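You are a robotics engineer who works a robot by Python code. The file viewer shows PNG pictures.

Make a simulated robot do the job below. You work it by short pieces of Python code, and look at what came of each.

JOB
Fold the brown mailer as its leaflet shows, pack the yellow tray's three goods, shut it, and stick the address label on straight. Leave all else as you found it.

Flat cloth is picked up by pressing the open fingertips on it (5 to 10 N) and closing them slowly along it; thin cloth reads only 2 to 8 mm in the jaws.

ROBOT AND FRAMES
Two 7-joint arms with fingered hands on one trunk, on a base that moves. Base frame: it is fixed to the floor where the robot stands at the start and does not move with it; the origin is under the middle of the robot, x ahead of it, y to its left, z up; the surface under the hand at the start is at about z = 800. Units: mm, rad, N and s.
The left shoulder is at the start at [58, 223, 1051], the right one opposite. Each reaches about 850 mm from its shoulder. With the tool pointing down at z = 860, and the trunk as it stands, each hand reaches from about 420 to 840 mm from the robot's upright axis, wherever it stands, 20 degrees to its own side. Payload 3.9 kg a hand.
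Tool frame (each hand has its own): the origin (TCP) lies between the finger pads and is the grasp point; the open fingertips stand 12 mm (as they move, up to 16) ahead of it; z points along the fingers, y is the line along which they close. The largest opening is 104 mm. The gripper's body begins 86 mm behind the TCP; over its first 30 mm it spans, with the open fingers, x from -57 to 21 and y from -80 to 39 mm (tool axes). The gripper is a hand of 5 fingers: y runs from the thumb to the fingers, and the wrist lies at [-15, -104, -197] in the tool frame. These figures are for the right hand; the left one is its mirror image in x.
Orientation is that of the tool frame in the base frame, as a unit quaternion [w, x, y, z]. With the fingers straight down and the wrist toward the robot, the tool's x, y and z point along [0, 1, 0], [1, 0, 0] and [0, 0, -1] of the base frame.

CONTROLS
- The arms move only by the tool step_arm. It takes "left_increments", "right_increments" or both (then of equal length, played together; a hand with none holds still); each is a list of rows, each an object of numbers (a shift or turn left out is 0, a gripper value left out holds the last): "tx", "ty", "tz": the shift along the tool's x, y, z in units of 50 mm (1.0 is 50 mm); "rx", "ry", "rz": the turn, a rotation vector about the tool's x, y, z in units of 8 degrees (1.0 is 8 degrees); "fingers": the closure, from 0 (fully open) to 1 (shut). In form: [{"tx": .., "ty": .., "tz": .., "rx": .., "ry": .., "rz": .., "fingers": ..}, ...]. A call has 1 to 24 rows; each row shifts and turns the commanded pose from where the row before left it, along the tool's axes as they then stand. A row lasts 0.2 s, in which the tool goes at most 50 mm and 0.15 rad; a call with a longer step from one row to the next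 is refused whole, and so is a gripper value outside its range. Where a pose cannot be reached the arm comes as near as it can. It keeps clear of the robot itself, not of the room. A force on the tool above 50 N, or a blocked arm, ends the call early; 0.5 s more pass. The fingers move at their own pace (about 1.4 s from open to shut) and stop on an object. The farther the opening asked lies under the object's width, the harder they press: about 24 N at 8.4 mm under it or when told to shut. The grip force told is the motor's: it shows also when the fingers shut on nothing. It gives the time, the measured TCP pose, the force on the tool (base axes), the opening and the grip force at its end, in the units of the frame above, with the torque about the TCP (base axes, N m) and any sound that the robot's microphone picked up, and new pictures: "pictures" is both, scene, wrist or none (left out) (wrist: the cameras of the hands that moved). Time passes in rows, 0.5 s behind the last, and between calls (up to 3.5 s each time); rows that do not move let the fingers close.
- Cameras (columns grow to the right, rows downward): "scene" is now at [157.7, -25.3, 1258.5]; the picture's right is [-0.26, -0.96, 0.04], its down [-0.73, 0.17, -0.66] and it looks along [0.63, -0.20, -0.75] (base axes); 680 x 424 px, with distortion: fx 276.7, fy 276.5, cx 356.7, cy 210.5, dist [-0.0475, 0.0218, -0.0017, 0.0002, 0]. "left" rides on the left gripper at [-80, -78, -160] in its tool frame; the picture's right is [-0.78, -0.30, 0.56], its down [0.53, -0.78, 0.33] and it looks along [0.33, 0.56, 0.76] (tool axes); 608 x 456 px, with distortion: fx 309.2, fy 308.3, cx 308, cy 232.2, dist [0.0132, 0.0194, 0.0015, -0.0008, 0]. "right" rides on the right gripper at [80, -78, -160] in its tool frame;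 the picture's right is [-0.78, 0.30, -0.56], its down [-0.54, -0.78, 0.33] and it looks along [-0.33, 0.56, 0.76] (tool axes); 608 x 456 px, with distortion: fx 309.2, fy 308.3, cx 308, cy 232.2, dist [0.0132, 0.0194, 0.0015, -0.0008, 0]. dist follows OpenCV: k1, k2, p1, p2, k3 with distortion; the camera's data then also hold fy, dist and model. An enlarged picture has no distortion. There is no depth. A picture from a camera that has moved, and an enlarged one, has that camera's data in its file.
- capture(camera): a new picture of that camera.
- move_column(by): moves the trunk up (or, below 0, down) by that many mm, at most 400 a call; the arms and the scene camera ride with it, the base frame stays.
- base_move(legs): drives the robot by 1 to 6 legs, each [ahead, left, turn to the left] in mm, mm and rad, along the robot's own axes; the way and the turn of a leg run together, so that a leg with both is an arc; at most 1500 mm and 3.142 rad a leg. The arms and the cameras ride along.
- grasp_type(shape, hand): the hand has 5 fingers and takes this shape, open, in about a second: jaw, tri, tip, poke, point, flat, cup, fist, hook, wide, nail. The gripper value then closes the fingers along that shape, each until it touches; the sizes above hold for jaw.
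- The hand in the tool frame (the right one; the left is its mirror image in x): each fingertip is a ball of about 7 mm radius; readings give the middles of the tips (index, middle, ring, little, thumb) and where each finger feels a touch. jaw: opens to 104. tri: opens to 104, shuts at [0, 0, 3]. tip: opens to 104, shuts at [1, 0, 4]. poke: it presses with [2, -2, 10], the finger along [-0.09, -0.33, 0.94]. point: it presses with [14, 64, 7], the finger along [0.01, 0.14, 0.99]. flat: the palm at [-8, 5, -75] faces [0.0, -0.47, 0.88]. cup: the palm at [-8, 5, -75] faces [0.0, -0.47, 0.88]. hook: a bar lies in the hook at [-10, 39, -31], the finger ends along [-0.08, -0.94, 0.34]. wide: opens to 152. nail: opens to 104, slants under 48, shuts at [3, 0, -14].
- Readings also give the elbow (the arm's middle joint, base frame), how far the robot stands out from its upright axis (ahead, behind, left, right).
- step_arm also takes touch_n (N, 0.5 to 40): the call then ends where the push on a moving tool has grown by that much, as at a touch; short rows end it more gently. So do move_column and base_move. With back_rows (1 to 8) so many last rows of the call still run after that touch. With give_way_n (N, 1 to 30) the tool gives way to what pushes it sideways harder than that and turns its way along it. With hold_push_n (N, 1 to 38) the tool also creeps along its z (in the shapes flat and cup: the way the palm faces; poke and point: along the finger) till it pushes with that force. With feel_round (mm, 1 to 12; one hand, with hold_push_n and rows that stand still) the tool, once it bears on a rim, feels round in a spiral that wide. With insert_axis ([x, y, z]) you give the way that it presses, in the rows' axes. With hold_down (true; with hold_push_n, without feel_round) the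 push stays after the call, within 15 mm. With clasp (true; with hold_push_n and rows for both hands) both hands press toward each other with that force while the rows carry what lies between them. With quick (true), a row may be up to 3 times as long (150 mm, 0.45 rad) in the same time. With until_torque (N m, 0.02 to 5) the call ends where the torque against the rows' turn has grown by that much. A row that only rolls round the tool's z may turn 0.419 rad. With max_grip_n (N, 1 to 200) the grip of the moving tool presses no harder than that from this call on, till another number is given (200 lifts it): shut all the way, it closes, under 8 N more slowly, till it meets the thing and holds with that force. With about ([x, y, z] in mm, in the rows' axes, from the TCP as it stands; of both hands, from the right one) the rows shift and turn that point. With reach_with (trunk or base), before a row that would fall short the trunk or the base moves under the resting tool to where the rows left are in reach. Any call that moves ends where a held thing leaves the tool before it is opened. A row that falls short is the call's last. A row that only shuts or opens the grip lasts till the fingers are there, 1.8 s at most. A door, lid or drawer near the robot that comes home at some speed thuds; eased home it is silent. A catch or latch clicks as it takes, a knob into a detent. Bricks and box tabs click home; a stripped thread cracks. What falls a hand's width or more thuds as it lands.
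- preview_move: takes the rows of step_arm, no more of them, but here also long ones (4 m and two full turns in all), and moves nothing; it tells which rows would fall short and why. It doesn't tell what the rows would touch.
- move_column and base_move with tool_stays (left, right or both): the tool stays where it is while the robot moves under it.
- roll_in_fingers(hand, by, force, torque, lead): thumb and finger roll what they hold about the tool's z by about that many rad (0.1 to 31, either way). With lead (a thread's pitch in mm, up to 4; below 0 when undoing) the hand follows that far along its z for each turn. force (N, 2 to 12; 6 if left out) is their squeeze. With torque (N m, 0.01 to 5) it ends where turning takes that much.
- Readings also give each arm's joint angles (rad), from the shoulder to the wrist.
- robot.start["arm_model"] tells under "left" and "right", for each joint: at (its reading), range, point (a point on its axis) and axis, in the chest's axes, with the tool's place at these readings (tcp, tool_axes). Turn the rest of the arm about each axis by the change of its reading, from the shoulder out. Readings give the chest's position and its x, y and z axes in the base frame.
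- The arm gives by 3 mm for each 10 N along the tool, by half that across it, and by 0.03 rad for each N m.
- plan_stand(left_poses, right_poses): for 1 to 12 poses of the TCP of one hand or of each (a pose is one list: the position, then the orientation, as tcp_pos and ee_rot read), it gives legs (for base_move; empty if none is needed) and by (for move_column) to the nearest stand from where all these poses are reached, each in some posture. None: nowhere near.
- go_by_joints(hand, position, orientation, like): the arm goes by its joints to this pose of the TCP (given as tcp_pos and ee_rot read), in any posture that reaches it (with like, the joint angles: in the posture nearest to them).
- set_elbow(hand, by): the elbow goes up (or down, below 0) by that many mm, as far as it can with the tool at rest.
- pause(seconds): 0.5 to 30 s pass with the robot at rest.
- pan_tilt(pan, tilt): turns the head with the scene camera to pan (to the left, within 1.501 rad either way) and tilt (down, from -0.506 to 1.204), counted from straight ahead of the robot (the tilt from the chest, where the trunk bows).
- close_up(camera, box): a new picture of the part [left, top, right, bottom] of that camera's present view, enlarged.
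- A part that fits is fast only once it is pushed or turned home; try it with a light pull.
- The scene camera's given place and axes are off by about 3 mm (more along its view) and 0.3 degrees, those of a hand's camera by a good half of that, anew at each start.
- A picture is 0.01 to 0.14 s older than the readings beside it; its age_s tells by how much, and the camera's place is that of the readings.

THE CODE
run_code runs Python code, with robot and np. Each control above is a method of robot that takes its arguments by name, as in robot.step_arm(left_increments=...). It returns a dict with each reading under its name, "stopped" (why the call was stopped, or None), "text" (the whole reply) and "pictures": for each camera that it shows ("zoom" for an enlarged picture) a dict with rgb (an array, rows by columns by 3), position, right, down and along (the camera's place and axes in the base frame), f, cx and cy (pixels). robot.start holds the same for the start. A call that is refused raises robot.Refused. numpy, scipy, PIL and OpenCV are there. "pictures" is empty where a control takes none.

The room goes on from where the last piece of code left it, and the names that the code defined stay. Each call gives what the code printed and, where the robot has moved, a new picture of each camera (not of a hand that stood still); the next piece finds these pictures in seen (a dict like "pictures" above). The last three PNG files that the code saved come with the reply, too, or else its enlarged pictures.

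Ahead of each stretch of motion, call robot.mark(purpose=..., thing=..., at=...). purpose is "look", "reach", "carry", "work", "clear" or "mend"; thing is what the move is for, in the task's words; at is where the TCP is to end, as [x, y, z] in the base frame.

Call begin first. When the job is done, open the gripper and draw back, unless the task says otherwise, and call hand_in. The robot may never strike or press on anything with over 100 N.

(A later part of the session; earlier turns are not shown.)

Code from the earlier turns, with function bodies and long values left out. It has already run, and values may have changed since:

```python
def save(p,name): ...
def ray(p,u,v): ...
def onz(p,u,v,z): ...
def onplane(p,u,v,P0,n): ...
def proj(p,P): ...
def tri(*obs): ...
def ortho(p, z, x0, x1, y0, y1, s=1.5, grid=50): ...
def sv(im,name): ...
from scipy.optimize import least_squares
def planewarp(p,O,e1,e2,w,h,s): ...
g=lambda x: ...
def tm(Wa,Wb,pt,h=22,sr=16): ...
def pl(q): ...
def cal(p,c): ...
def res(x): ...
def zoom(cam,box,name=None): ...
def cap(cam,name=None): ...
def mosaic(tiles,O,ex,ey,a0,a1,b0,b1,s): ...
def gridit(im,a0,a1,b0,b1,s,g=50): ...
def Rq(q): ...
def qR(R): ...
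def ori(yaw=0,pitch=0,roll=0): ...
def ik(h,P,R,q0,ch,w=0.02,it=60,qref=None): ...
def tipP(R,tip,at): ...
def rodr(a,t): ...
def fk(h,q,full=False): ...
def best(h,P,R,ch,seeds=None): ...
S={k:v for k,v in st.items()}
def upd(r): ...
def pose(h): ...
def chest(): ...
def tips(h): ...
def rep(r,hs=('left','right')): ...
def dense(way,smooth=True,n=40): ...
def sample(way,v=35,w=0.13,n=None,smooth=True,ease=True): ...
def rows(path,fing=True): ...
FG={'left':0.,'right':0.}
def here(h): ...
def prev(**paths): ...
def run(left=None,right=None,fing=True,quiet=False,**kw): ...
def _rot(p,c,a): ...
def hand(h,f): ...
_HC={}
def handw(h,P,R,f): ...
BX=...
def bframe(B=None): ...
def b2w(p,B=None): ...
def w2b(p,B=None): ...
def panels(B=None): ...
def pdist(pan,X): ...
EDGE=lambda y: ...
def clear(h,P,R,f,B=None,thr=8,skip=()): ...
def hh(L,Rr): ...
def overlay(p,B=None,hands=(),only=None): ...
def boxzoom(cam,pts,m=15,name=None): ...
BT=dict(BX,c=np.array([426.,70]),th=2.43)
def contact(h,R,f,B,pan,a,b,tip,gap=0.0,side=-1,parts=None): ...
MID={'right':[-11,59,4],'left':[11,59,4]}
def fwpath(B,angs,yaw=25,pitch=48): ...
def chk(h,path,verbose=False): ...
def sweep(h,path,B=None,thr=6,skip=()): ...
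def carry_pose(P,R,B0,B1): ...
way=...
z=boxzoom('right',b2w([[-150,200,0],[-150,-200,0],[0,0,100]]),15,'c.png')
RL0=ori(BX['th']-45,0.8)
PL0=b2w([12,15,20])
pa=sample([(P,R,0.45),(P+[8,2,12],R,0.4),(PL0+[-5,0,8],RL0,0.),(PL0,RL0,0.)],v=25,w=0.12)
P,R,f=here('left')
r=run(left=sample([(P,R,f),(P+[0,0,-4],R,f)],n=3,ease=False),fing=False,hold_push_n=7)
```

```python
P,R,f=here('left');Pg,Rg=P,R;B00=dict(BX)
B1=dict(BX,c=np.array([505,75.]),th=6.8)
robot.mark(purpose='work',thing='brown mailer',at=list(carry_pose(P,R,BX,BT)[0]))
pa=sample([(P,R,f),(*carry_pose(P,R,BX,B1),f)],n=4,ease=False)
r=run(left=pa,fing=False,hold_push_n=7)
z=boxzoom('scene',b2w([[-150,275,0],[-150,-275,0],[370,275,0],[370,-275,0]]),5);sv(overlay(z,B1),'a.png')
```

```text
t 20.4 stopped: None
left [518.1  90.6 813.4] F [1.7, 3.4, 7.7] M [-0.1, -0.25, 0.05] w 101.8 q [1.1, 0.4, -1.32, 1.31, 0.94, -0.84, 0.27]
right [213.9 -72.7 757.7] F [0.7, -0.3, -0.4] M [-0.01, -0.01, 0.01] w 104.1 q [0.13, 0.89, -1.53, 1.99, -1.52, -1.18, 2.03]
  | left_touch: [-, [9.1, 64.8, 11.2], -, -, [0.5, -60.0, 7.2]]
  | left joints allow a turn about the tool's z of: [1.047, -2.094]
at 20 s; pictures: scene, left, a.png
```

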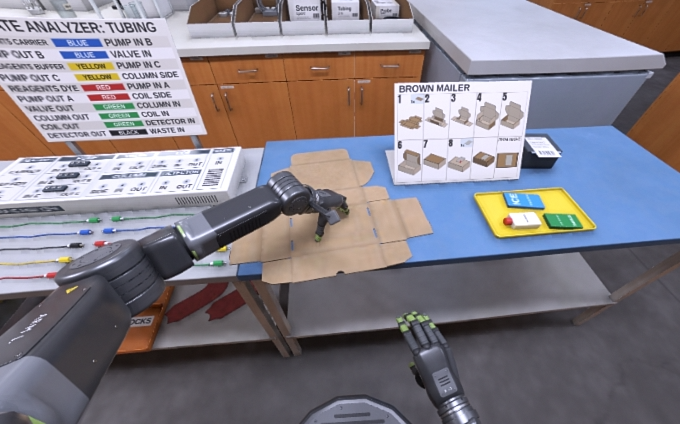

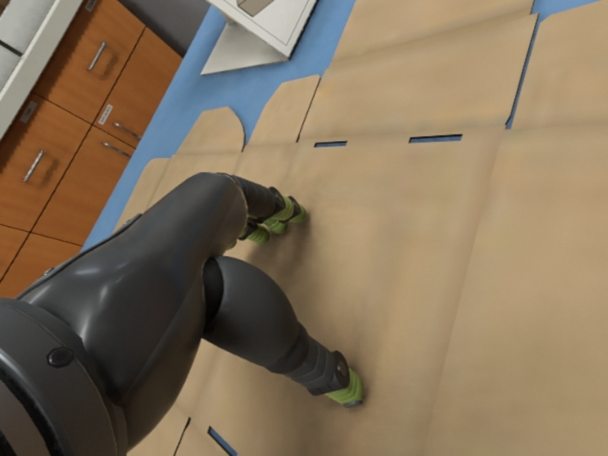

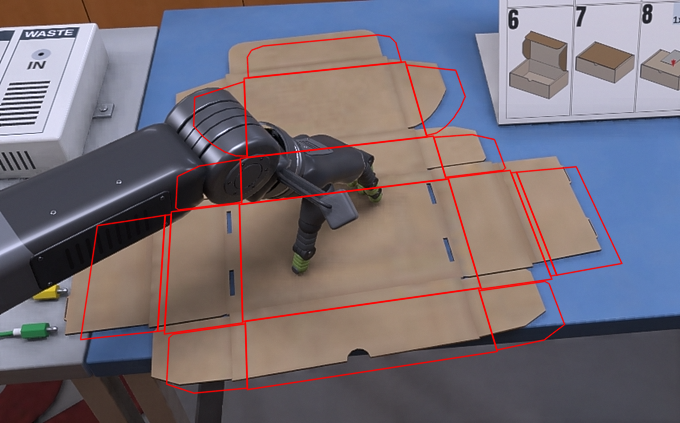

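```python
def edgefit(pics,B,keys,only,iters=3,sr=6,show=None,hands=('left','right')):
    """fit box parameters to cardboard/background edges"""
    B=dict(B)
    def get(B): return np.array([B['c'][0] if k=='x' else B['c'][1] if k=='y' else B[k] for k in keys],float)
    def put(x):
        b=dict(B);b['c']=np.array(B['c'],float)
        for k,v in zip(keys,x):
            if k=='x':b['c'][0]=v
            elif k=='y':b['c'][1]=v
            else:b[k]=v
        return b
    return get,put
def fitpts(obs,B,keys):
    """obs: (picture, panel, a, b, side, u, v)"""
    get,put=edgefit(None,B,keys,None)
    def res(x):
        pn=panels(put(x));o=[]
        for p,k,a,b,s,u,v in obs:
            O,ea,eb,n,_=pn[k];X=O+ea*a+eb*b+n*s;z=(X-p['position'])@p['along'];o+=list((proj(p,X)[0]-[u,v])*z/p['f'])
        return o
    so=least_squares(res,get(B));print(dict(zip(keys,so.x.round(1))),'res mm',np.round(so.fun,1));return put(so.x)
zz=zoom('scene',[225,215,440,290]) 
im=mosaic([zz],b2w([0,0,2.5]),bframe()[1][:,0],bframe()[1][:,1],-170,110,-290,290,1.8);sv(gridit(im,-170,110,-290,290,1.8,20),'a.png')
```

```text
at 20 s; pictures: a.png
```

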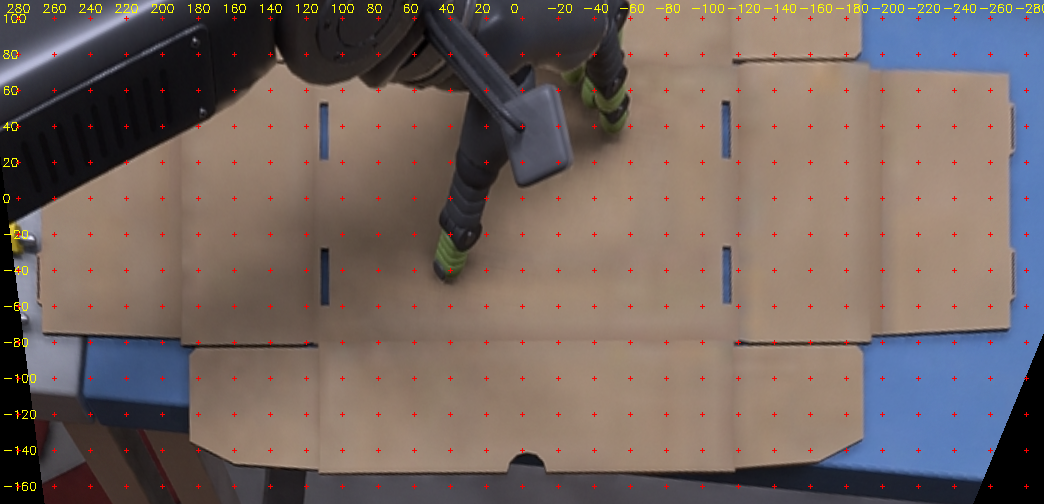

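```python
BX['c']=np.array([516.3,92.9]);BX['th']=8.1
def hand(h,f):
    sp=[];nm=[]
    def chain(pts,rs,name):
        for i in range(len(pts)-1):
            n=max(2,int(np.linalg.norm(np.subtract(pts[i+1],pts[i]))/4))
            for t in np.linspace(0,1,n+1): sp.append([*(np.array(pts[i])*(1-t)+np.array(pts[i+1])*t),rs[i]*(1-t)+rs[i+1]*t]);nm.append(name)
    fs={'index':[(8,30,-76),(7,52,-32),(6,59,-9),(6,59,3)],'middle':[(-12,32,-78),(-11,54,-33),(-11,60,-9),(-11,59,4)],'ring':[(-30,28,-80),(-29,52,-36),(-28,60,-12),(-28,60,0)],'little':[(-47,20,-84),(-45,44,-50),(-44,54,-30),(-43,57,-19)],'thumb':[(5,-25,-92),(3,-32,-68),(2,-41,-48),(1,-51,-17),(0,-60,2)]}
    for k,p in fs.items():
        p=np.array(p,float);s=np.sign(p[-1,1]);w=[0,.05,.15,.55,1] if k=='thumb' else [0,.5,.86,1]
        p[:,1]-=s*52*f*np.array(w)
        if k=='thumb': p[1:4,1]-=np.array([2,5,9])*np.sin(np.pi*min(f,.6)/1.2)
        if k=='little': p[:,2]+=np.array(w)*9*min(1,f*2)
        chain(p,[15,19,12,10,7] if k=='thumb' else [10,9,8,7],k)
        d=p[-1]-p[-2];d/=np.linalg.norm(d);n=s*np.array([0,d[2],-d[1]])
        for dx in(-3.5,3.5): sp.append([*(p[-1]+d*4+n*6.5+[dx,0,0]),2]);nm.append(k)
    for x in(8,-8,-24,-42): chain([(x,26,-82),(x*.7-5,-15,-103),(x*.4-9,-48,-120)],[12,16,22],'palm')
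    chain([(-15,-58,-133),(-15,-75,-158),(-15,-104,-197)],[29,42,52],'wrist');chain([(80,-78,-160),(80,-88,-170)],[22,22],'cam');chain([(70,-85,-170),(10,-85,-170)],[12,12],'cam')
    sp=np.array(sp)
    if h=='left': sp[:,0]*=-1
    return sp,np.array(nm)
_HC.clear()
def bframe(B=None):
    B=B or BX;t=np.radians(B['th']);return np.r_[B['c'],800.5],np.array([[np.cos(t),np.sin(t),0],[-np.sin(t),np.cos(t),0],[0,0,1]]).T
FG['left']=0.
def fwpath(B,spec):
    out=[]
    for a,rr,v in spec:
        R=ori(B['th']+5,55);P,who,d=contact('right',R,0,dict(B,front=a),'front',rr,-v,MID['right'])
        out.append((P,R,0.));print(a,who,round(d,1),w2b(P+R@MID['right'],B),clear('right',P,R,0,dict(B,front=a)),hh(here('left'),out[-1]),clear('left',*here('left'),dict(B,front=a),skip=['floor'],thr=10))
    return out
fw=fwpath(BX,[(0,65,35),(12,64,33),(25,62,25),(45,58,5),(70,55,-15),(90,55,-25),(100,55,-28),(110,55,-30),(120,55,-30)])
```

```text
0 ring 18.3 [-141.5   35.   -17.3] {'front': (0.0, 'ring'), 'table': (6.8, 'ring')} (86, 'thumb', 'middle') {'back': (8.6, 'ring'), 'table': (2.8, 'thumb')}
12 ring 15.4 [-142.3   33.    -0.8] {'front': (0.0, 'ring'), 'table': (8.0, 'middle')} (84, 'thumb', 'middle') {'back': (8.6, 'ring'), 'table': (2.8, 'thumb')}
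25 ring 12.6 [-138.    25.    15.7] {'front': (0.0, 'ring')} (81, 'thumb', 'middle') {'back': (8.6, 'ring'), 'table': (2.8, 'thumb')}
45 ring 11.7 [-125.8    5.    33.7] {'front': (0.0, 'ring')} (75, 'thumb', 'index') {'back': (8.6, 'ring'), 'table': (2.8, 'thumb')}
70 middle 10.9 [-105.6  -15.    48.9] {'front': (0.0, 'middle')} (60, 'thumb', 'index') {'back': (8.6, 'ring'), 'table': (2.8, 'thumb')}
90 middle 10.5 [-87. -25.  56.] {'front': (0.0, 'middle')} (45, 'thumb', 'index') {'back': (8.6, 'ring'), 'table': (2.8, 'thumb')}
100 middle 10.0 [-76.8 -28.   56.9] {'front': (0.0, 'middle')} (37, 'thumb', 'index') {'back': (8.6, 'ring'), 'table': (2.8, 'thumb')}
110 middle 9.2 [-66.3 -30.   55.8] {'front': (0.0, 'middle'), 'table': (2.6, 'thumb')} (30, 'thumb', 'index') {'front': (8.2, 'thumb'), 'back': (8.6, 'ring'), 'table': (2.8, 'thumb')}
120 middle 8.3 [-56.1 -30.   52.8] {'front': (0.0, 'middle'), 'table': (-5.6, 'thumb')} (25, 'thumb', 'index') {'front': (-2.6, 'thumb'), 'back': (8.6, 'ring'), 'table': (2.8, 'thumb')}
at 20 s; pictures: none, as the robot has not moved
```

```python
def fwpath(B,spec):
    out=[]
    for a,rr,v,pt in spec:
        R=ori(B['th']+5,pt);P,who,d=contact('right',R,0,dict(B,front=a),'front',rr,-v,MID['right'])
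        out.append((P,R,0.));print(a,who,w2b(P+R@MID['right'],B),clear('right',P,R,0,dict(B,front=a),thr=15))
    return out
fw=fwpath(BX,[(0,64,35,55),(12,63,33,55),(25,61,25,54),(45,58,8,50),(70,55,-12,43),(90,55,-22,38),(100,55,-25,36),(112,55,-27,35)])
P0,R0f,_=fw[0]
app=sample([here('right'),(P0+[-40,-25,-10],R0f,0.),(P0+[0,0,-6],R0f,0.)],v=35)
arc=sample([app[-1]]+fw,v=12,w=0.08)
chk('right',app+arc);sweep('right',app,thr=5);print(len(app),len(arc))
t=prev(right=app+arc[1:])['text']
if t.startswith('every row'):
    robot.mark(purpose='reach',thing='front wall of the brown mailer',at=list(app[-1][0]))
    r=run(right=app)
    print(w2b(tips('right')))
```

```text
0 ring [-140.5   35.   -17.7] {'front': (0.0, 'ring'), 'table': (5.8, 'ring')}
12 ring [-141.4   33.    -1.4] {'front': (0.0, 'ring'), 'table': (7.0, 'middle')}
25 ring [-137.4   25.    14.7] {'front': (0.0, 'ring'), 'table': (12.3, 'middle')}
45 ring [-125.8    8.    33.7] {'front': (0.0, 'ring')}
70 ring [-106.2  -12.    48.7] {'front': (0.0, 'ring')}
90 middle [-87.5 -22.   56. ] {'front': (0.0, 'middle')}
100 middle [-77.6 -25.   57. ] {'front': (0.0, 'middle')}
112 middle [-65.6 -27.   55.9] {'front': (0.0, 'middle')}
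right margin (np.float64(0.53), 0, [0.12, 0.89, -1.5, 1.98, -1.52, -1.17, 2.04]) bad [] end [0.38, 0.37, -1.06, 1.9, -0.59, -1.0, 1.16]
right near {}
9 15
every row is in reach
right fingertips at the last pose, as now bent (base frame): [[450.0, 72.0, 857.0], [455.0, 56.0, 857.0], [457.0, 39.0, 860.0], [448.0, 21.0, 875.0], [357.0, 44.0, 791.0]]
t 23.2 stopped: None
left [517.2  90.5 813. ] F [2.0, -0.7, 7.1] M [-0.15, -0.28, -0.02] w 94.0 q [1.09, 0.4, -1.32, 1.31, 0.94, -0.83, 0.27]
right [334.7 111.  730.9] F [0.5, 0.1, -0.5] M [-0.05, 0.0, 0.05] w 103.9 q [0.29, 0.23, -1.42, 1.42, -1.47, -1.13, 1.96]
  | left_touch: [-, [8.9, 61.6, 11.2], -, -, [0.3, -58.8, 8.0]]
  | right_touch: [-, [-11.1, 73.0, -20.7], -, -, -]
  | right joints allow a turn about the tool's z of: [1.047, -4.189]
[[-142.2   52.6  -23.3]
 [-139.4   35.8  -23.5]
 [-141.3   18.7  -20.9]
 [-156.9    2.3  -11.3]
 [-209.1   40.8 -119.4]]
at 23 s; pictures: scene, right, left
```

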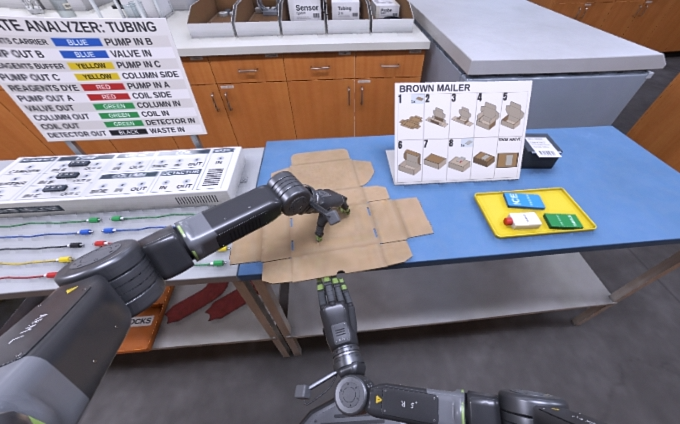

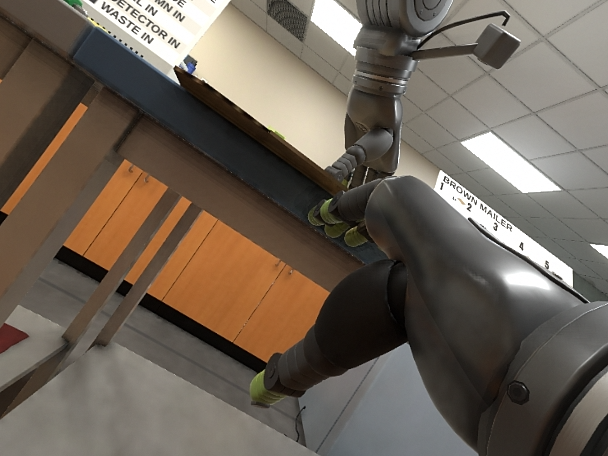

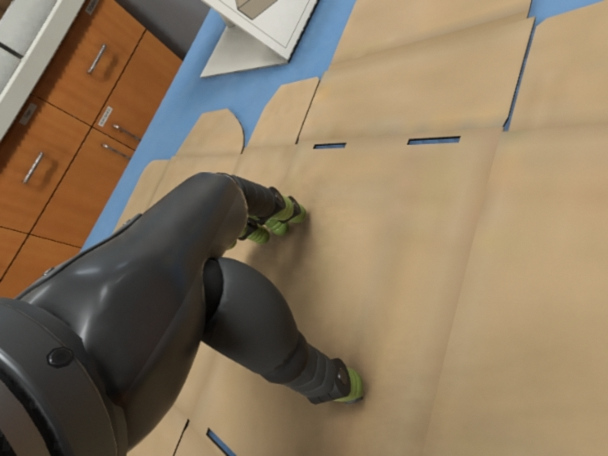

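```python
arc=sample([here('right')]+fw[1:],v=12,w=0.08);arc=arc+[arc[-1]]*3
robot.mark(purpose='work',thing='front wall of the brown mailer',at=list(arc[-1][0]))
r=run(right=arc)
print(w2b(tips('right')))
zs=boxzoom('scene',b2w([[-150,200,0],[-150,-200,0],[100,200,80],[100,-200,80]]),5);sv(overlay(zs,dict(BX,front=112)),'a.png')
```

```text
t 27.2 stopped: None
left [517.3  90.8 813.3] F [2.8, -0.3, 8.2] M [-0.04, -0.08, -0.04] w 91.9 q [1.1, 0.39, -1.32, 1.3, 0.95, -0.84, 0.26]
right [400.4  54.2 826.9] F [-3.9, -0.6, -0.1] M [-0.01, -0.12, 0.03] w 103.9 q [0.49, 0.44, -1.21, 1.92, -0.58, -1.07, 1.28]
  | left_mean force: [1.82, -0.39, 8.0]
  | left_touch: [-, [8.6, 63.4, 11.2], -, -, [-4.0, -61.5, 9.2]]
  | right_mean force: [-4.09, 0.64, -0.31]
  | right_touch: [-, [-8.8, 64.9, 9.0], -, -, -]
  | right joints allow a turn about the tool's z of: [1.222, -1.92]
[[ -71.8  -11.7   58. ]
 [ -67.   -29.4   58.4]
 [ -70.1  -45.6   61.2]
 [ -81.6  -61.5   75.9]
 [-166.8  -26.    -9.8]]
at 28 s; pictures: scene, right, a.png
```

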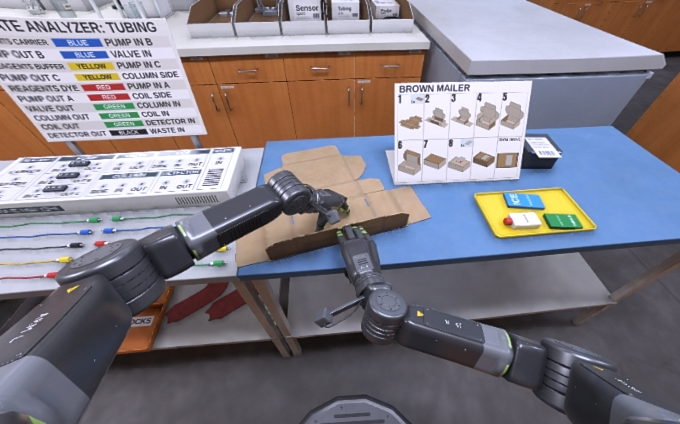

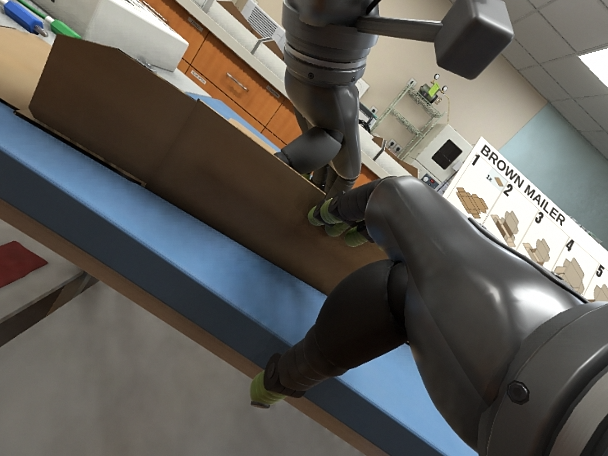

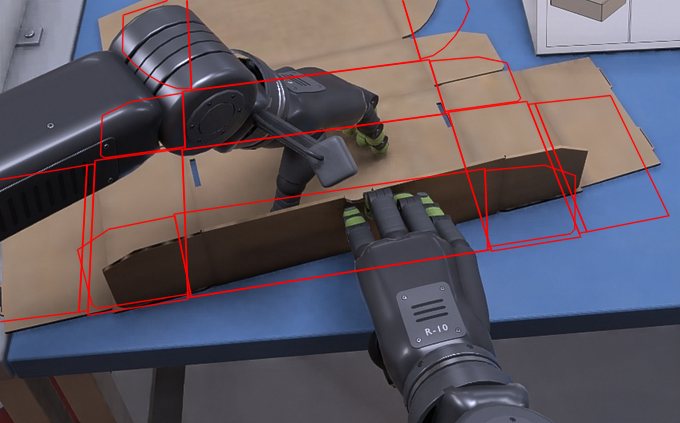

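```python
tl=[zoom('scene',[x0,y0,x0+113,y0+70]) for x0 in (190,270,350) for y0 in (135,185,225)]
im=mosaic(tl,[0,0,802.5],[1,0,0],[0,1,0],360,940,-220,430,1.6);sv(gridit(im,360,940,-220,430,1.6),'a.png')
zl=cap('left','b.png')
zr=zoom('right',[0,0,200,150],'c.png')
```

```text
at 32 s; pictures: a.png, b.png, c.png
```

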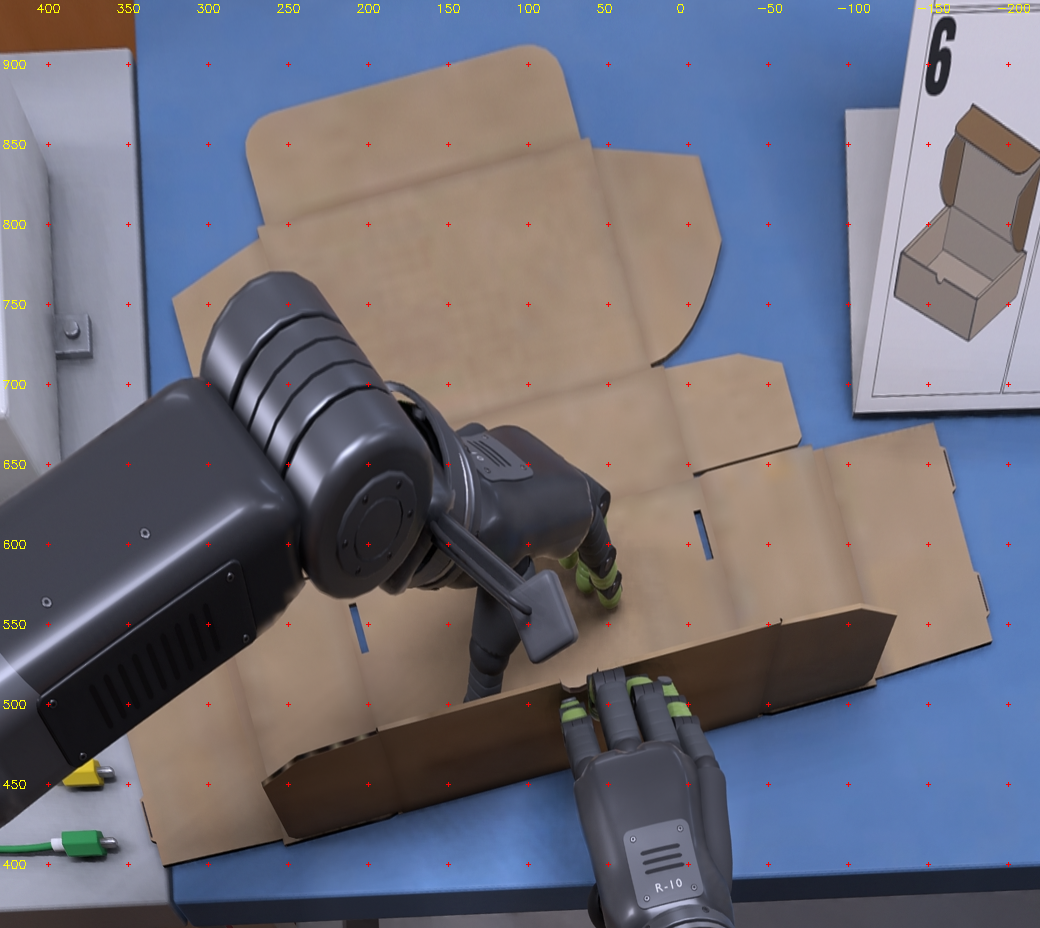

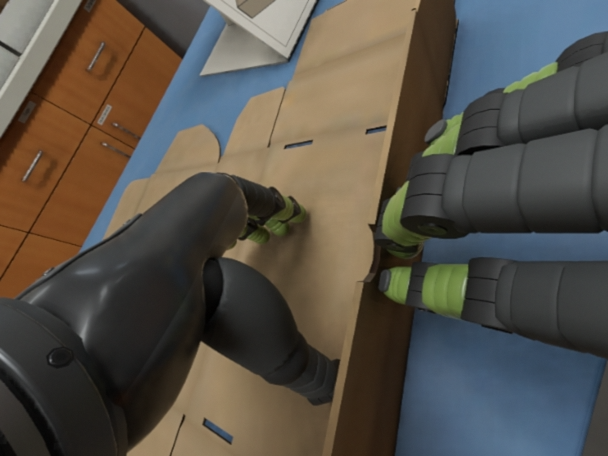

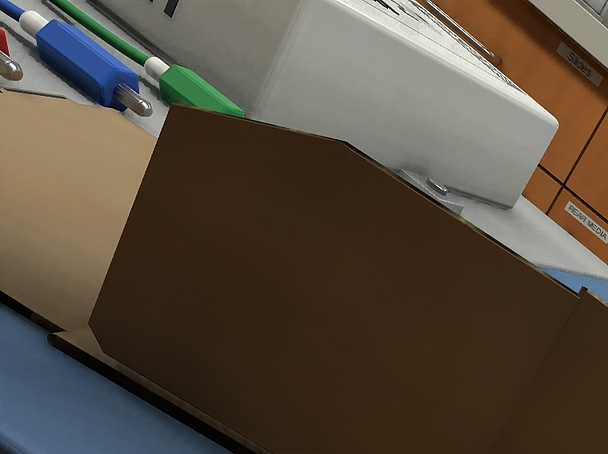

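```python
def uvw(x,y): return [x,y,802.5]
def fit2d(pairs):
    # pairs: (u,v) in box -> (x,y) world
    A=np.array([p[0] for p in pairs],float);Bq=np.array([p[1] for p in pairs],float);a=A-A.mean(0);b=Bq-Bq.mean(0)
    t=np.arctan2((a[:,0]*b[:,1]-a[:,1]*b[:,0]).sum(),(a*b).sum());M=np.array([[np.cos(t),-np.sin(t)],[np.sin(t),np.cos(t)]]);c=Bq.mean(0)-M@A.mean(0)
    print('c',c,'th',np.degrees(t),'res',np.abs(A@M.T+c-Bq).max());return c,float(np.degrees(t))
px=lambda i,j:(940-j/1.6,430-i/1.6)
BX['c'],BX['th']=fit2d([((71,-269),px(933,424)),((-71,-269),px(991,641)),((299.5,-107.5),px(590,139)),((299.5,107.5),px(258,227)),((-71,269),px(163,864)),((40.5,-111.8),px(704,535)),((40.5,111.8),px(359,628))])
BX=fitpts([(zs,'efr',71.5,-55,0,587,151),(zs,'efl',71.5,55,0,103,269)],BX,['front'])
print('left tips',w2b(tips('left')),'right',w2b(tips('right')))
P,R,f=here('right');U=bframe()[1][:,0]
robot.mark(purpose='mend',thing='front wall of the brown mailer',at=list(P-U*34+[0,0,-6]))
r=run(right=sample([(P,R,f),(P-U*34+[0,0,-6],R,f)],n=4))
zs=boxzoom('scene',b2w([[-150,200,0],[-150,-200,0],[100,200,80],[100,-200,80]]),5);sv(overlay(zs,dict(BX,front=65),only=['floor','front','efl','efr','ir']),'a.png')
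```

```text
c [537.3  87.6] th 15.027679755667053 res 1.26687463448593
{'front': np.float64(87.7)} res mm [ 0.3 -1.1 -0.7  0.9]
left tips [[ 12.2 -42.   11.3]
 [ 26.8 -33.8   9.9]
 [ 38.8 -23.9  14.1]
 [ 49.3 -12.1  32.8]
 [-51.5  52.4   9.8]] right [[ -91.5    7.6   58. ]
 [ -88.9  -10.5   58.4]
 [ -94.   -26.3   61.2]
 [-107.3  -40.7   75.9]
 [-187.6    4.9   -9.8]]
t 33.7 stopped: None
left [517.1  91.  813.4] F [-0.7, -0.1, 9.2] M [-0.07, -0.26, 0.08] w 91.0 q [1.1, 0.4, -1.32, 1.31, 0.94, -0.84, 0.27]
right [369.5  46.1 821.7] F [-0.9, -0.2, -0.3] M [-0.01, 0.01, 0.01] w 102.6 q [0.41, 0.47, -1.22, 2.0, -0.64, -1.1, 1.29]
  | left_touch: [-, [8.9, 61.2, 11.3], -, -, [-4.7, -60.6, 8.9]]
  | right_touch: [-, [-12.9, 68.7, -0.9], -, -, -]
  | right joints allow a turn about the tool's z of: [1.396, -1.92]
at 34 s; pictures: scene, right, a.png
```

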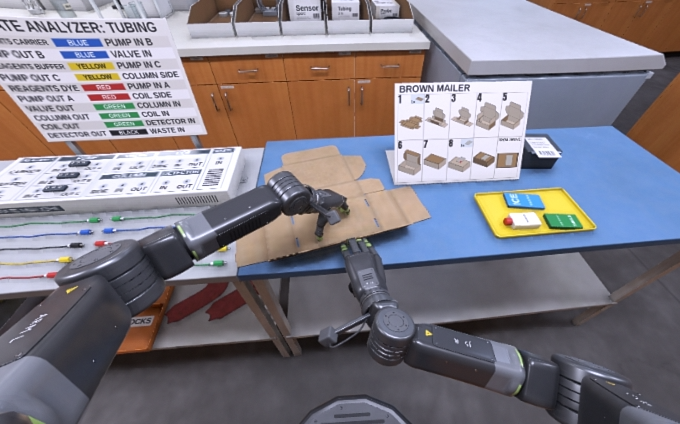

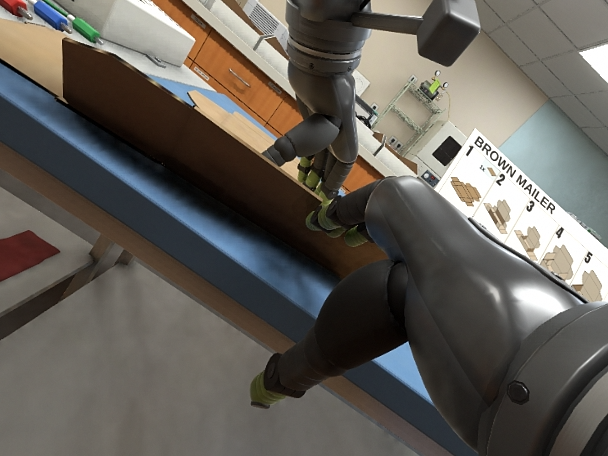

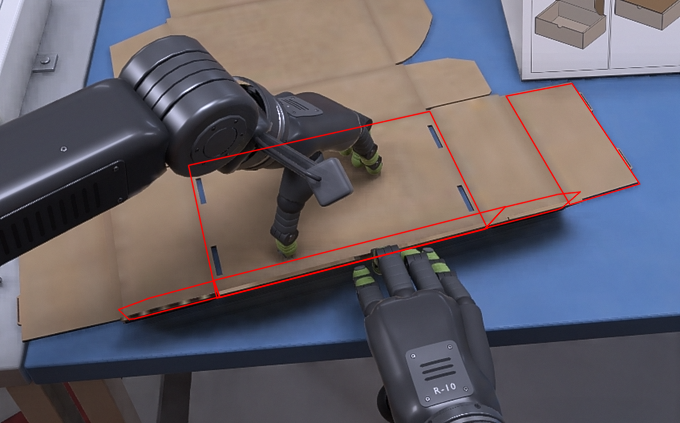

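```python
r=upd(robot.pause(seconds=1.5));rep(r)
zr=cap('right');zl=cap('left','b.png')
b=fitpts([(zr,'efl',71.5,55,-1,62,39),(zr,'efl',47,68,-1,101,46)],BX,['front'])
sv(overlay(zr,b,only=['floor','front','efl','efr']),'a.png');sv(overlay(zl,b,only=['floor','front','efl','efr']),'b.png')
```

```text
t 37.6 stopped: None
left [516.7  90.9 813.4] F [-0.2, 1.4, 7.8] M [-0.1, -0.24, 0.02] w 91.7 q [1.1, 0.39, -1.32, 1.31, 0.94, -0.84, 0.27]
right [369.1  46.1 821.4] F [-0.7, 0.4, -0.1] M [0.01, -0.05, 0.0] w 102.8 q [0.41, 0.47, -1.22, 1.99, -0.65, -1.1, 1.29]
  | left_mean force: [0.04, 0.39, 8.78]
  | left_touch: [-, [9.6, 61.7, 10.3], -, -, [-3.6, -60.4, 9.1]]
  | right_mean force: [-1.3, 0.42, 0.18]
  | right_touch: [-, [-12.7, 67.9, -1.7], -, -, -]
{'front': np.float64(53.7)} res mm [-0.7  0.1  4.8  5.5]
at 38 s; pictures: scene, a.png, b.png
```

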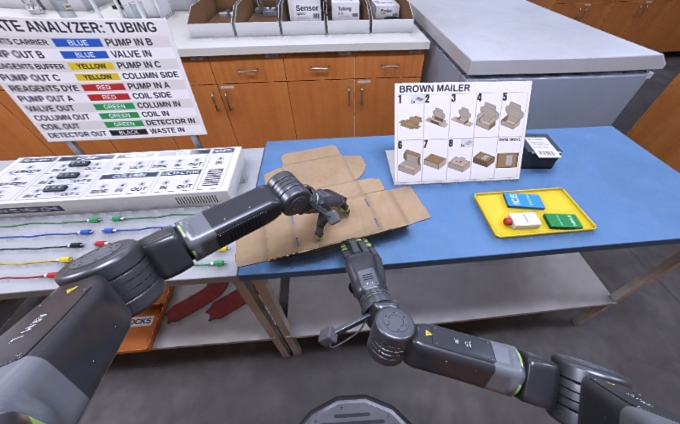

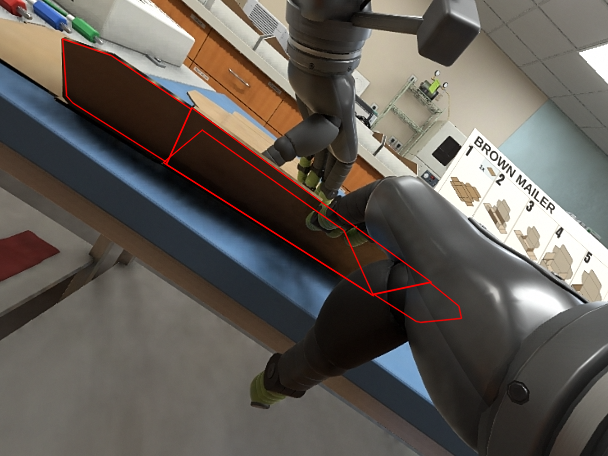

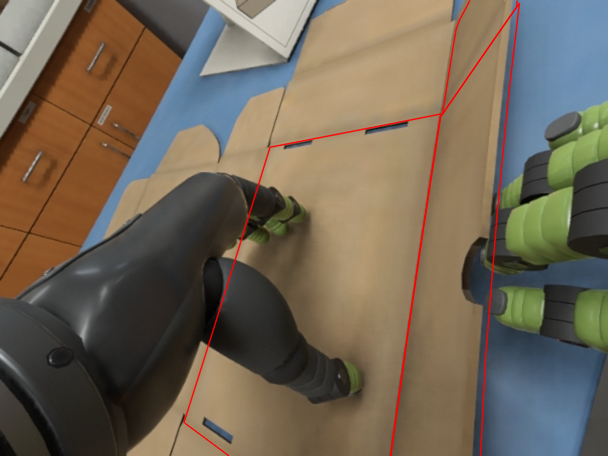

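```python
P,R,f=here('right');U=bframe()[1][:,0]
r=run(right=sample([(P,R,f),(P-U*20+[0,0,-12],R,f)],n=3))
zr=cap('right');zl=cap('left')
sv(overlay(zr,dict(BX,front=40),only=['floor','front','efl','efr']),'a.png');sv(overlay(zl,dict(BX,front=40),only=['floor','front','efl','efr']),'b.png')
RL2=ori(BX['th']-75,0.8);PL2=b2w([30,15,13.5])
print(clear('left',PL2,RL2,0,dict(BX,front=150),thr=15))
chk('left',sample([here('left'),(PL2,RL2,0.)]))
```

```text
t 41.0 stopped: None
left [516.7  90.8 813.5] F [-0.7, 0.9, 8.4] M [-0.1, -0.21, -0.01] w 91.8 q [1.1, 0.4, -1.32, 1.31, 0.94, -0.84, 0.27]
right [349.7  41.1 807.9] F [-0.4, 0.0, -0.5] M [0.02, 0.02, 0.05] w 102.8 q [0.36, 0.49, -1.23, 2.01, -0.71, -1.1, 1.32]
  | left_touch: [-, [9.2, 61.5, 12.1], -, -, [-4.0, -60.8, 9.2]]
  | right joints allow a turn about the tool's z of: [1.396, -2.094]
{'floor': (1.3, 'middle'), 'back': (5.9, 'ring'), 'table': (3.8, 'middle')}
left margin (np.float64(0.64), 4, [1.16, 0.24, -1.22, 0.81, 1.51, -0.9, -0.7]) bad [] end [1.16, 0.24, -1.22, 0.81, 1.51, -0.9, -0.7]
at 41 s; pictures: scene, right, a.png, b.png
```

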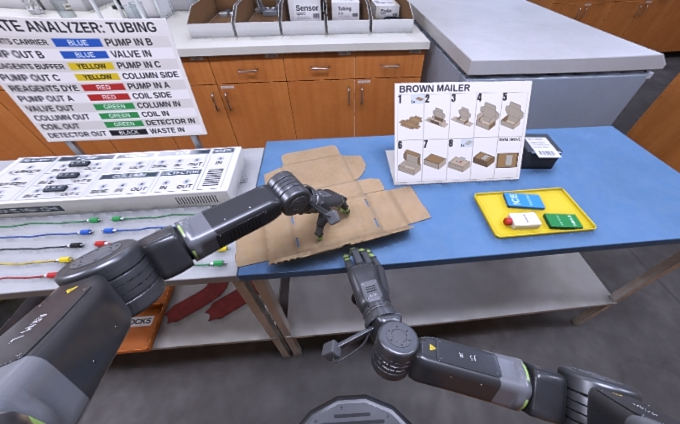

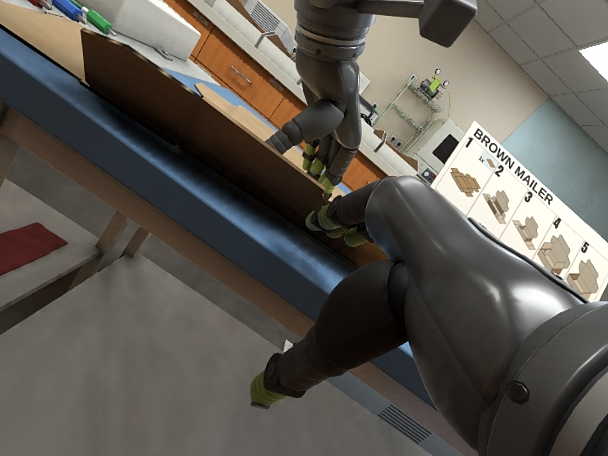

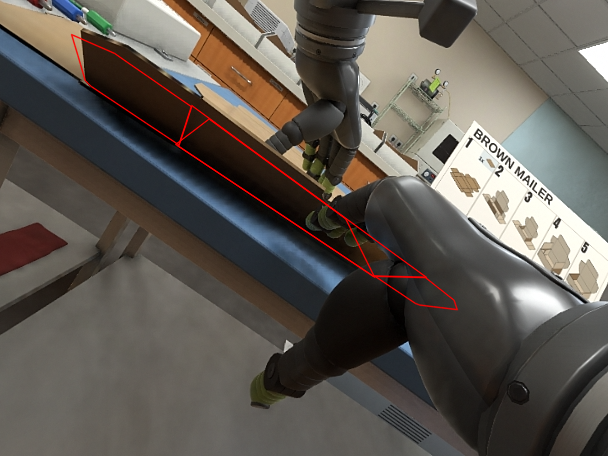

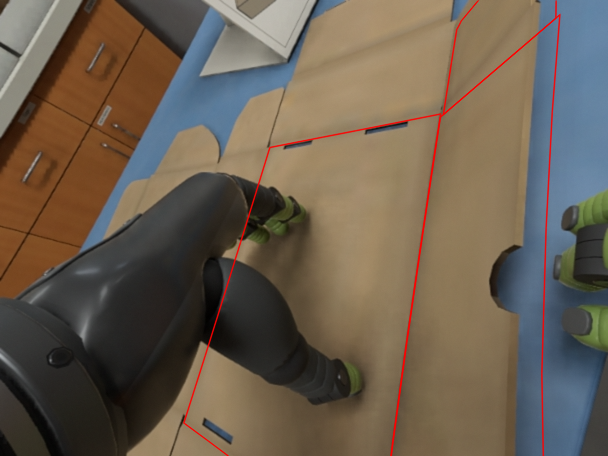

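```python
b=fitpts([(zl,'front',72.5,-10.5,1,508,312),(zl,'front',72.5,10.5,1,517,245)],BX,['front'])
b=fitpts([(zr,'efl',71.5,55,-1,81,28)],BX,['front'])
z=zoom('left',[430,200,580,340],'a.png')
```

```text
{'front': np.float64(48.2)} res mm [ 0.1  2.4 -1.5  3. ]
{'front': np.float64(48.9)} res mm [-0.7 -0.9]
at 43 s; pictures: a.png
```

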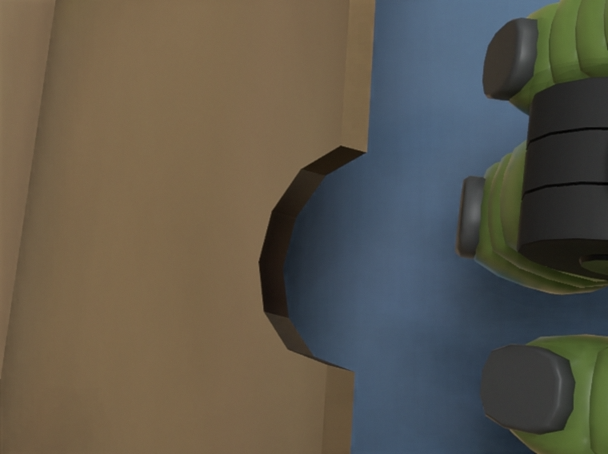

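```python
FS={'index':[(8,30,-76),(7,54,-32),(6,60,-9),(6,59,3)],'middle':[(-12,34,-78),(-11,64,-32),(-11,63,-12),(-11,59,4)],'ring':[(-30,30,-80),(-29,59,-36),(-28,62,-13),(-28,60,0)],'little':[(-47,20,-84),(-45,44,-50),(-44,54,-30),(-43,57,-19)],'thumb':[(5,-25,-92),(3,-32,-68),(2,-41,-48),(1,-51,-17),(0,-60,2)]}
def hand(h,f):
    sp=[];nm=[]
    def chain(pts,rs,name):
        for i in range(len(pts)-1):
            n=max(2,int(np.linalg.norm(np.subtract(pts[i+1],pts[i]))/4))
            for t in np.linspace(0,1,n+1): sp.append([*(np.array(pts[i])*(1-t)+np.array(pts[i+1])*t),rs[i]*(1-t)+rs[i+1]*t]);nm.append(name)
    for k,p in FS.items():
        p=np.array(p,float);s=np.sign(p[-1,1]);w=[0,.05,.15,.55,1] if k=='thumb' else [0,.5,.86,1]
        p[:,1]-=s*52*f*np.array(w)
        if k=='thumb': p[1:4,1]-=np.array([2,5,9])*np.sin(np.pi*min(f,.6)/1.2)
        if k=='little': p[:,2]+=np.array(w)*9*min(1,f*2)
        chain(p,[15,19,12,10,7] if k=='thumb' else [10,9.5,8,7],k)
        d=p[-1]-p[-2];d/=np.linalg.norm(d);n=s*np.array([0,d[2],-d[1]])
        for dx in(-3.5,3.5): sp.append([*(p[-1]+d*3.5+n*5.5+[dx,0,0]),2]);nm.append(k)
    for x in(8,-8,-24,-42): chain([(x,26,-82),(x*.7-5,-15,-103),(x*.4-9,-48,-120)],[12,16,22],'palm')
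    chain([(-15,-58,-133),(-15,-75,-158),(-15,-104,-197)],[29,42,52],'wrist');chain([(80,-78,-160),(80,-88,-170)],[22,22],'cam');chain([(70,-85,-170),(10,-85,-170)],[12,12],'cam')
    sp=np.array(sp)
    if h=='left': sp[:,0]*=-1
    return sp,np.array(nm)
_HC.clear()
BX['front']=48.5
RL2=ori(BX['th']-72,0.8);PL2=b2w([28,12,15.5])
def fwpath(B,spec):
    out=[]
    for a,rr,v,pt in spec:
        R=ori(B['th']+8,pt);P,who,d=contact('right',R,0,dict(B,front=a),'front',rr,-v,MID['right'])
        out.append((P,R,0.));print(a,who,w2b(P+R@MID['right'],B),clear('right',P,R,0,dict(B,front=a),thr=15),hh((PL2,RL2,0),out[-1]))
    return out
fw=fwpath(BX,[(48,58,-22,35),(70,57,-28,30),(90,56,-32,23),(110,56,-33,16),(122,56,-33,13),(133,56,-33,10)])
P,R,f=here('left')
pa=sample([(P,R,0.),(P+[4,0,9],R,0.),(PL2+[0,0,8],RL2,0.),(PL2,RL2,0.)],v=25,w=0.12);chk('left',pa)
robot.mark(purpose='mend',thing='floor of the brown mailer',at=list(PL2))
r=run(left=pa)
P,R,f=here('left');print(w2b(tips('left')))
r=run(left=sample([(P,R,f),(P+[0,0,-7],R,f)],n=4,ease=False),fing=False,hold_push_n=20,hold_down=True)
print(w2b(tips('left')))
```

```text
48 ring [-127.1  -22.    33.5] {'front': (0.0, 'ring')} (125, 'cam', 'middle')
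70 ring [-106.8  -28.    50.6] {'front': (0.0, 'ring')} (104, 'cam', 'index')
90 ring [-87.9 -32.   57. ] {'front': (0.0, 'ring')} (90, 'cam', 'index')
110 ring [-67.3 -33.   57.3] {'front': (0.0, 'ring')} (75, 'cam', 'palm')
122 middle [-55.2 -33.   53.7] {'front': (0.0, 'middle')} (67, 'palm', 'middle')
133 middle [-45.5 -33.   48.6] {'front': (0.0, 'middle')} (57, 'palm', 'middle')
left margin (np.float64(0.66), 5, [1.16, 0.26, -1.23, 0.86, 1.45, -0.87, -0.59]) bad [] end [1.16, 0.26, -1.23, 0.86, 1.45, -0.87, -0.59]
t 45.1 stopped: None
left [560.6 107.2 813.1] F [-0.5, 1.6, 7.5] M [-0.27, -0.28, 0.02] w 95.3 q [1.15, 0.26, -1.22, 0.86, 1.46, -0.87, -0.59]
right [349.9  41.4 807.9] F [0.2, 0.7, -0.1] M [0.04, -0.04, -0.02] w 102.8 q [0.36, 0.49, -1.23, 2.01, -0.71, -1.1, 1.32]
  | left_touch: [-, [10.8, 61.5, 10.9], -, -, -]
  | left joints allow a turn about the tool's z of: [0.349, -2.094]
[[ 40.8 -44.5  11. ]
 [ 56.3 -39.6  11.1]
 [ 71.8 -35.7  13.4]
 [ 85.8 -27.8  32. ]
 [  9.   69.7  10.4]]
t 46.5 stopped: None
left [562.8 106.9 811.1] F [-3.1, 3.0, 22.6] M [-0.36, -0.45, 0.12] w 94.6 q [1.14, 0.26, -1.21, 0.85, 1.46, -0.85, -0.61]
right [348.7  40.3 809. ] F [0.2, -0.5, 0.5] M [-0.01, -0.01, 0.02] w 102.8 q [0.36, 0.49, -1.23, 2.01, -0.71, -1.1, 1.32]
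  | left_still pressing with: 20
  | left_touch: [-, [10.8, 60.4, 10.4], -, -, [0.3, -63.4, 7.5]]
  | left joints allow a turn about the tool's z of: [0.349, -2.094]
[[ 43.  -45.4  10.3]
 [ 57.2 -40.6   9.9]
 [ 74.  -36.5  12.9]
 [ 87.7 -28.1  31.5]
 [ 10.4  70.4   6.7]]
at 47 s; pictures: scene, left
```

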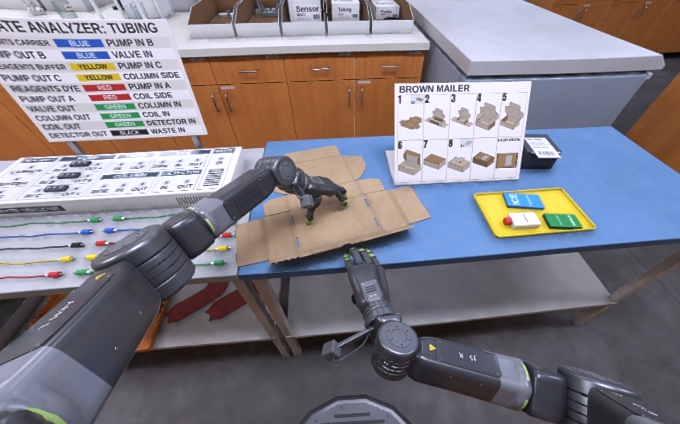

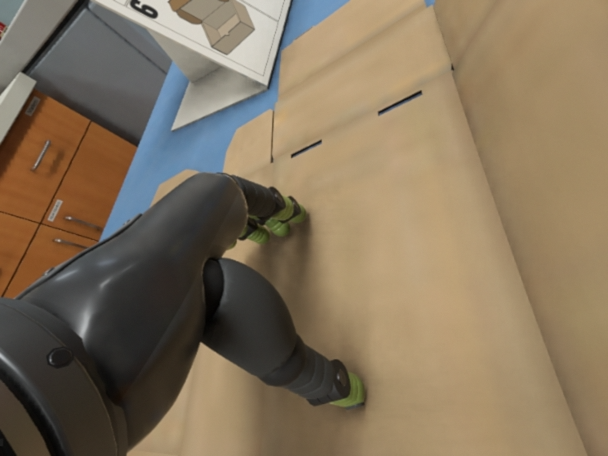

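```python
def here(h):
    P,R=pose(h);F=np.array(S[h+'_contact_force'],float)
    if np.linalg.norm(F)>3.5:
        z=R[:,2];P=P-0.3*(F@z)*z-0.15*(F-(F@z)*z)
    return (P,R,FG[h])
arc=sample([here('right')]+fw,v=13,w=0.08);arc=arc+[arc[-1]]*3;chk('right',arc)
robot.mark(purpose='work',thing='front wall of the brown mailer',at=list(arc[-1][0]))
r=run(right=arc)
print(w2b(tips('right')))
zs=boxzoom('scene',b2w([[-150,280,0],[-150,-280,0],[100,280,80],[100,-280,80]]),5);sv(overlay(zs,dict(BX,front=133)),'a.png')
```

```text
right margin (np.float64(0.51), 6, [0.61, 0.63, -1.22, 2.01, -0.21, -0.92, 1.15]) bad [] end [0.9, 0.51, -1.23, 1.79, 0.38, -1.08, 0.89]
t 50.2 stopped: None
left [565.  104.  810.9] F [2.0, 0.1, 18.8] M [-0.33, -0.35, 0.15] w 93.9 q [1.15, 0.26, -1.21, 0.84, 1.46, -0.86, -0.61]
right [444.6  30.1 843.5] F [-2.4, -1.8, 1.2] M [0.01, -0.09, -0.06] w 102.8 q [0.92, 0.51, -1.25, 1.81, 0.37, -1.09, 0.92]
  | left_mean force: [0.68, 1.37, 19.35]
  | left_still pressing with: 20
  | left_touch: [-, [9.4, 63.9, 11.6], -, -, [-2.4, -65.3, 6.7]]
  | right_mean force: [-3.24, -1.11, 0.84]
  | right_touch: [-, [-14.8, 60.4, 12.6], -, -, -]
  | right joints allow a turn about the tool's z of: [1.396, -3.491]
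[[ -52.1  -18.4   48.8]
 [ -44.6  -34.3   49.2]
 [ -42.3  -50.9   53.3]
 [ -46.1  -66.8   72.2]
 [-162.5  -39.9   30.5]]
at 51 s; pictures: scene, right, a.png
```

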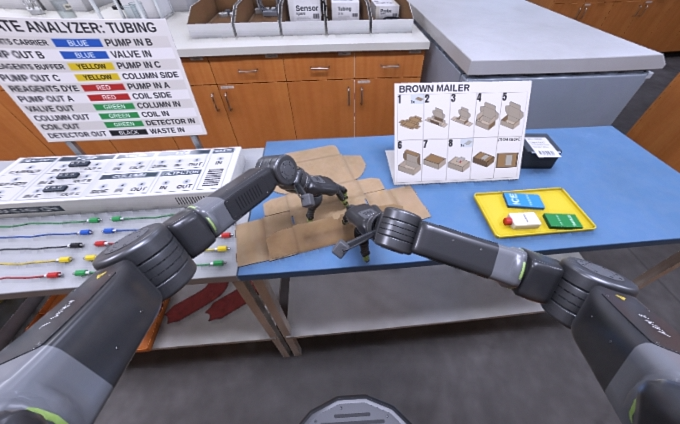

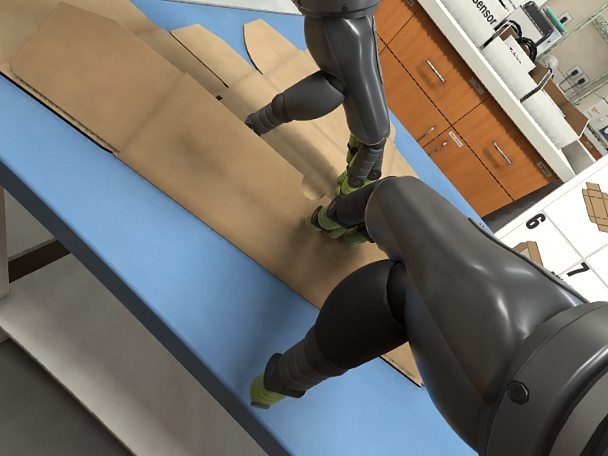

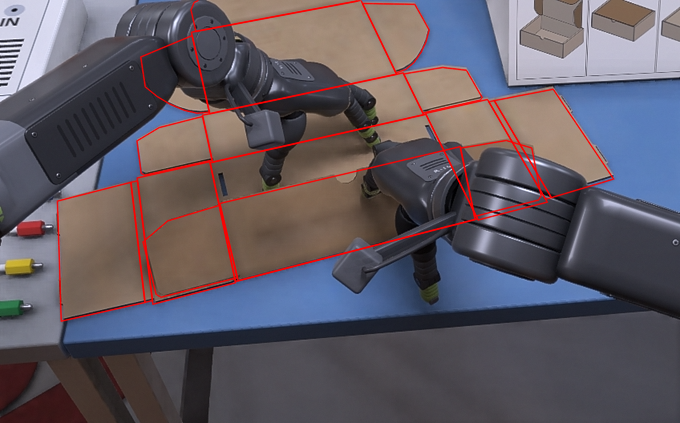

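```python
back=sample([here('right'),fw[4],fw[3],fw[2],(fw[2][0]-bframe()[1][:,0]*18+[0,0,4],fw[2][1],0.)],v=20,w=0.1)
robot.mark(purpose='clear',thing='front wall of the brown mailer',at=list(back[-1][0]))
r=run(right=back)
zr=cap('right');sv(overlay(zr,dict(BX,front=92),only=['floor','front','efl','efr']),'a.png')
zs=boxzoom('scene',b2w([[-150,280,0],[-150,-280,0],[100,280,80],[100,-280,80]]),5);sv(overlay(zs,dict(BX,front=92)),'b.png')
```

```text
t 53.1 stopped: None
left [564.  103.3 812.6] F [2.7, 0.1, 19.1] M [-0.35, -0.34, 0.08] w 93.4 q [1.15, 0.25, -1.21, 0.84, 1.46, -0.86, -0.62]
right [388.6  18.9 839.6] F [-1.0, -1.4, 0.1] M [0.01, -0.03, -0.04] w 102.5 q [0.69, 0.64, -1.26, 2.06, -0.07, -1.04, 1.11]
  | left_still pressing with: 20
  | left_touch: [-, [8.9, 62.0, 12.3], -, -, [-2.8, -63.7, 8.1]]
  | right_touch: [-, [-12.5, 69.2, -3.9], -, -, -]
  | right joints allow a turn about the tool's z of: [1.745, -1.396]
at 54 s; pictures: scene, right, a.png, b.png
```

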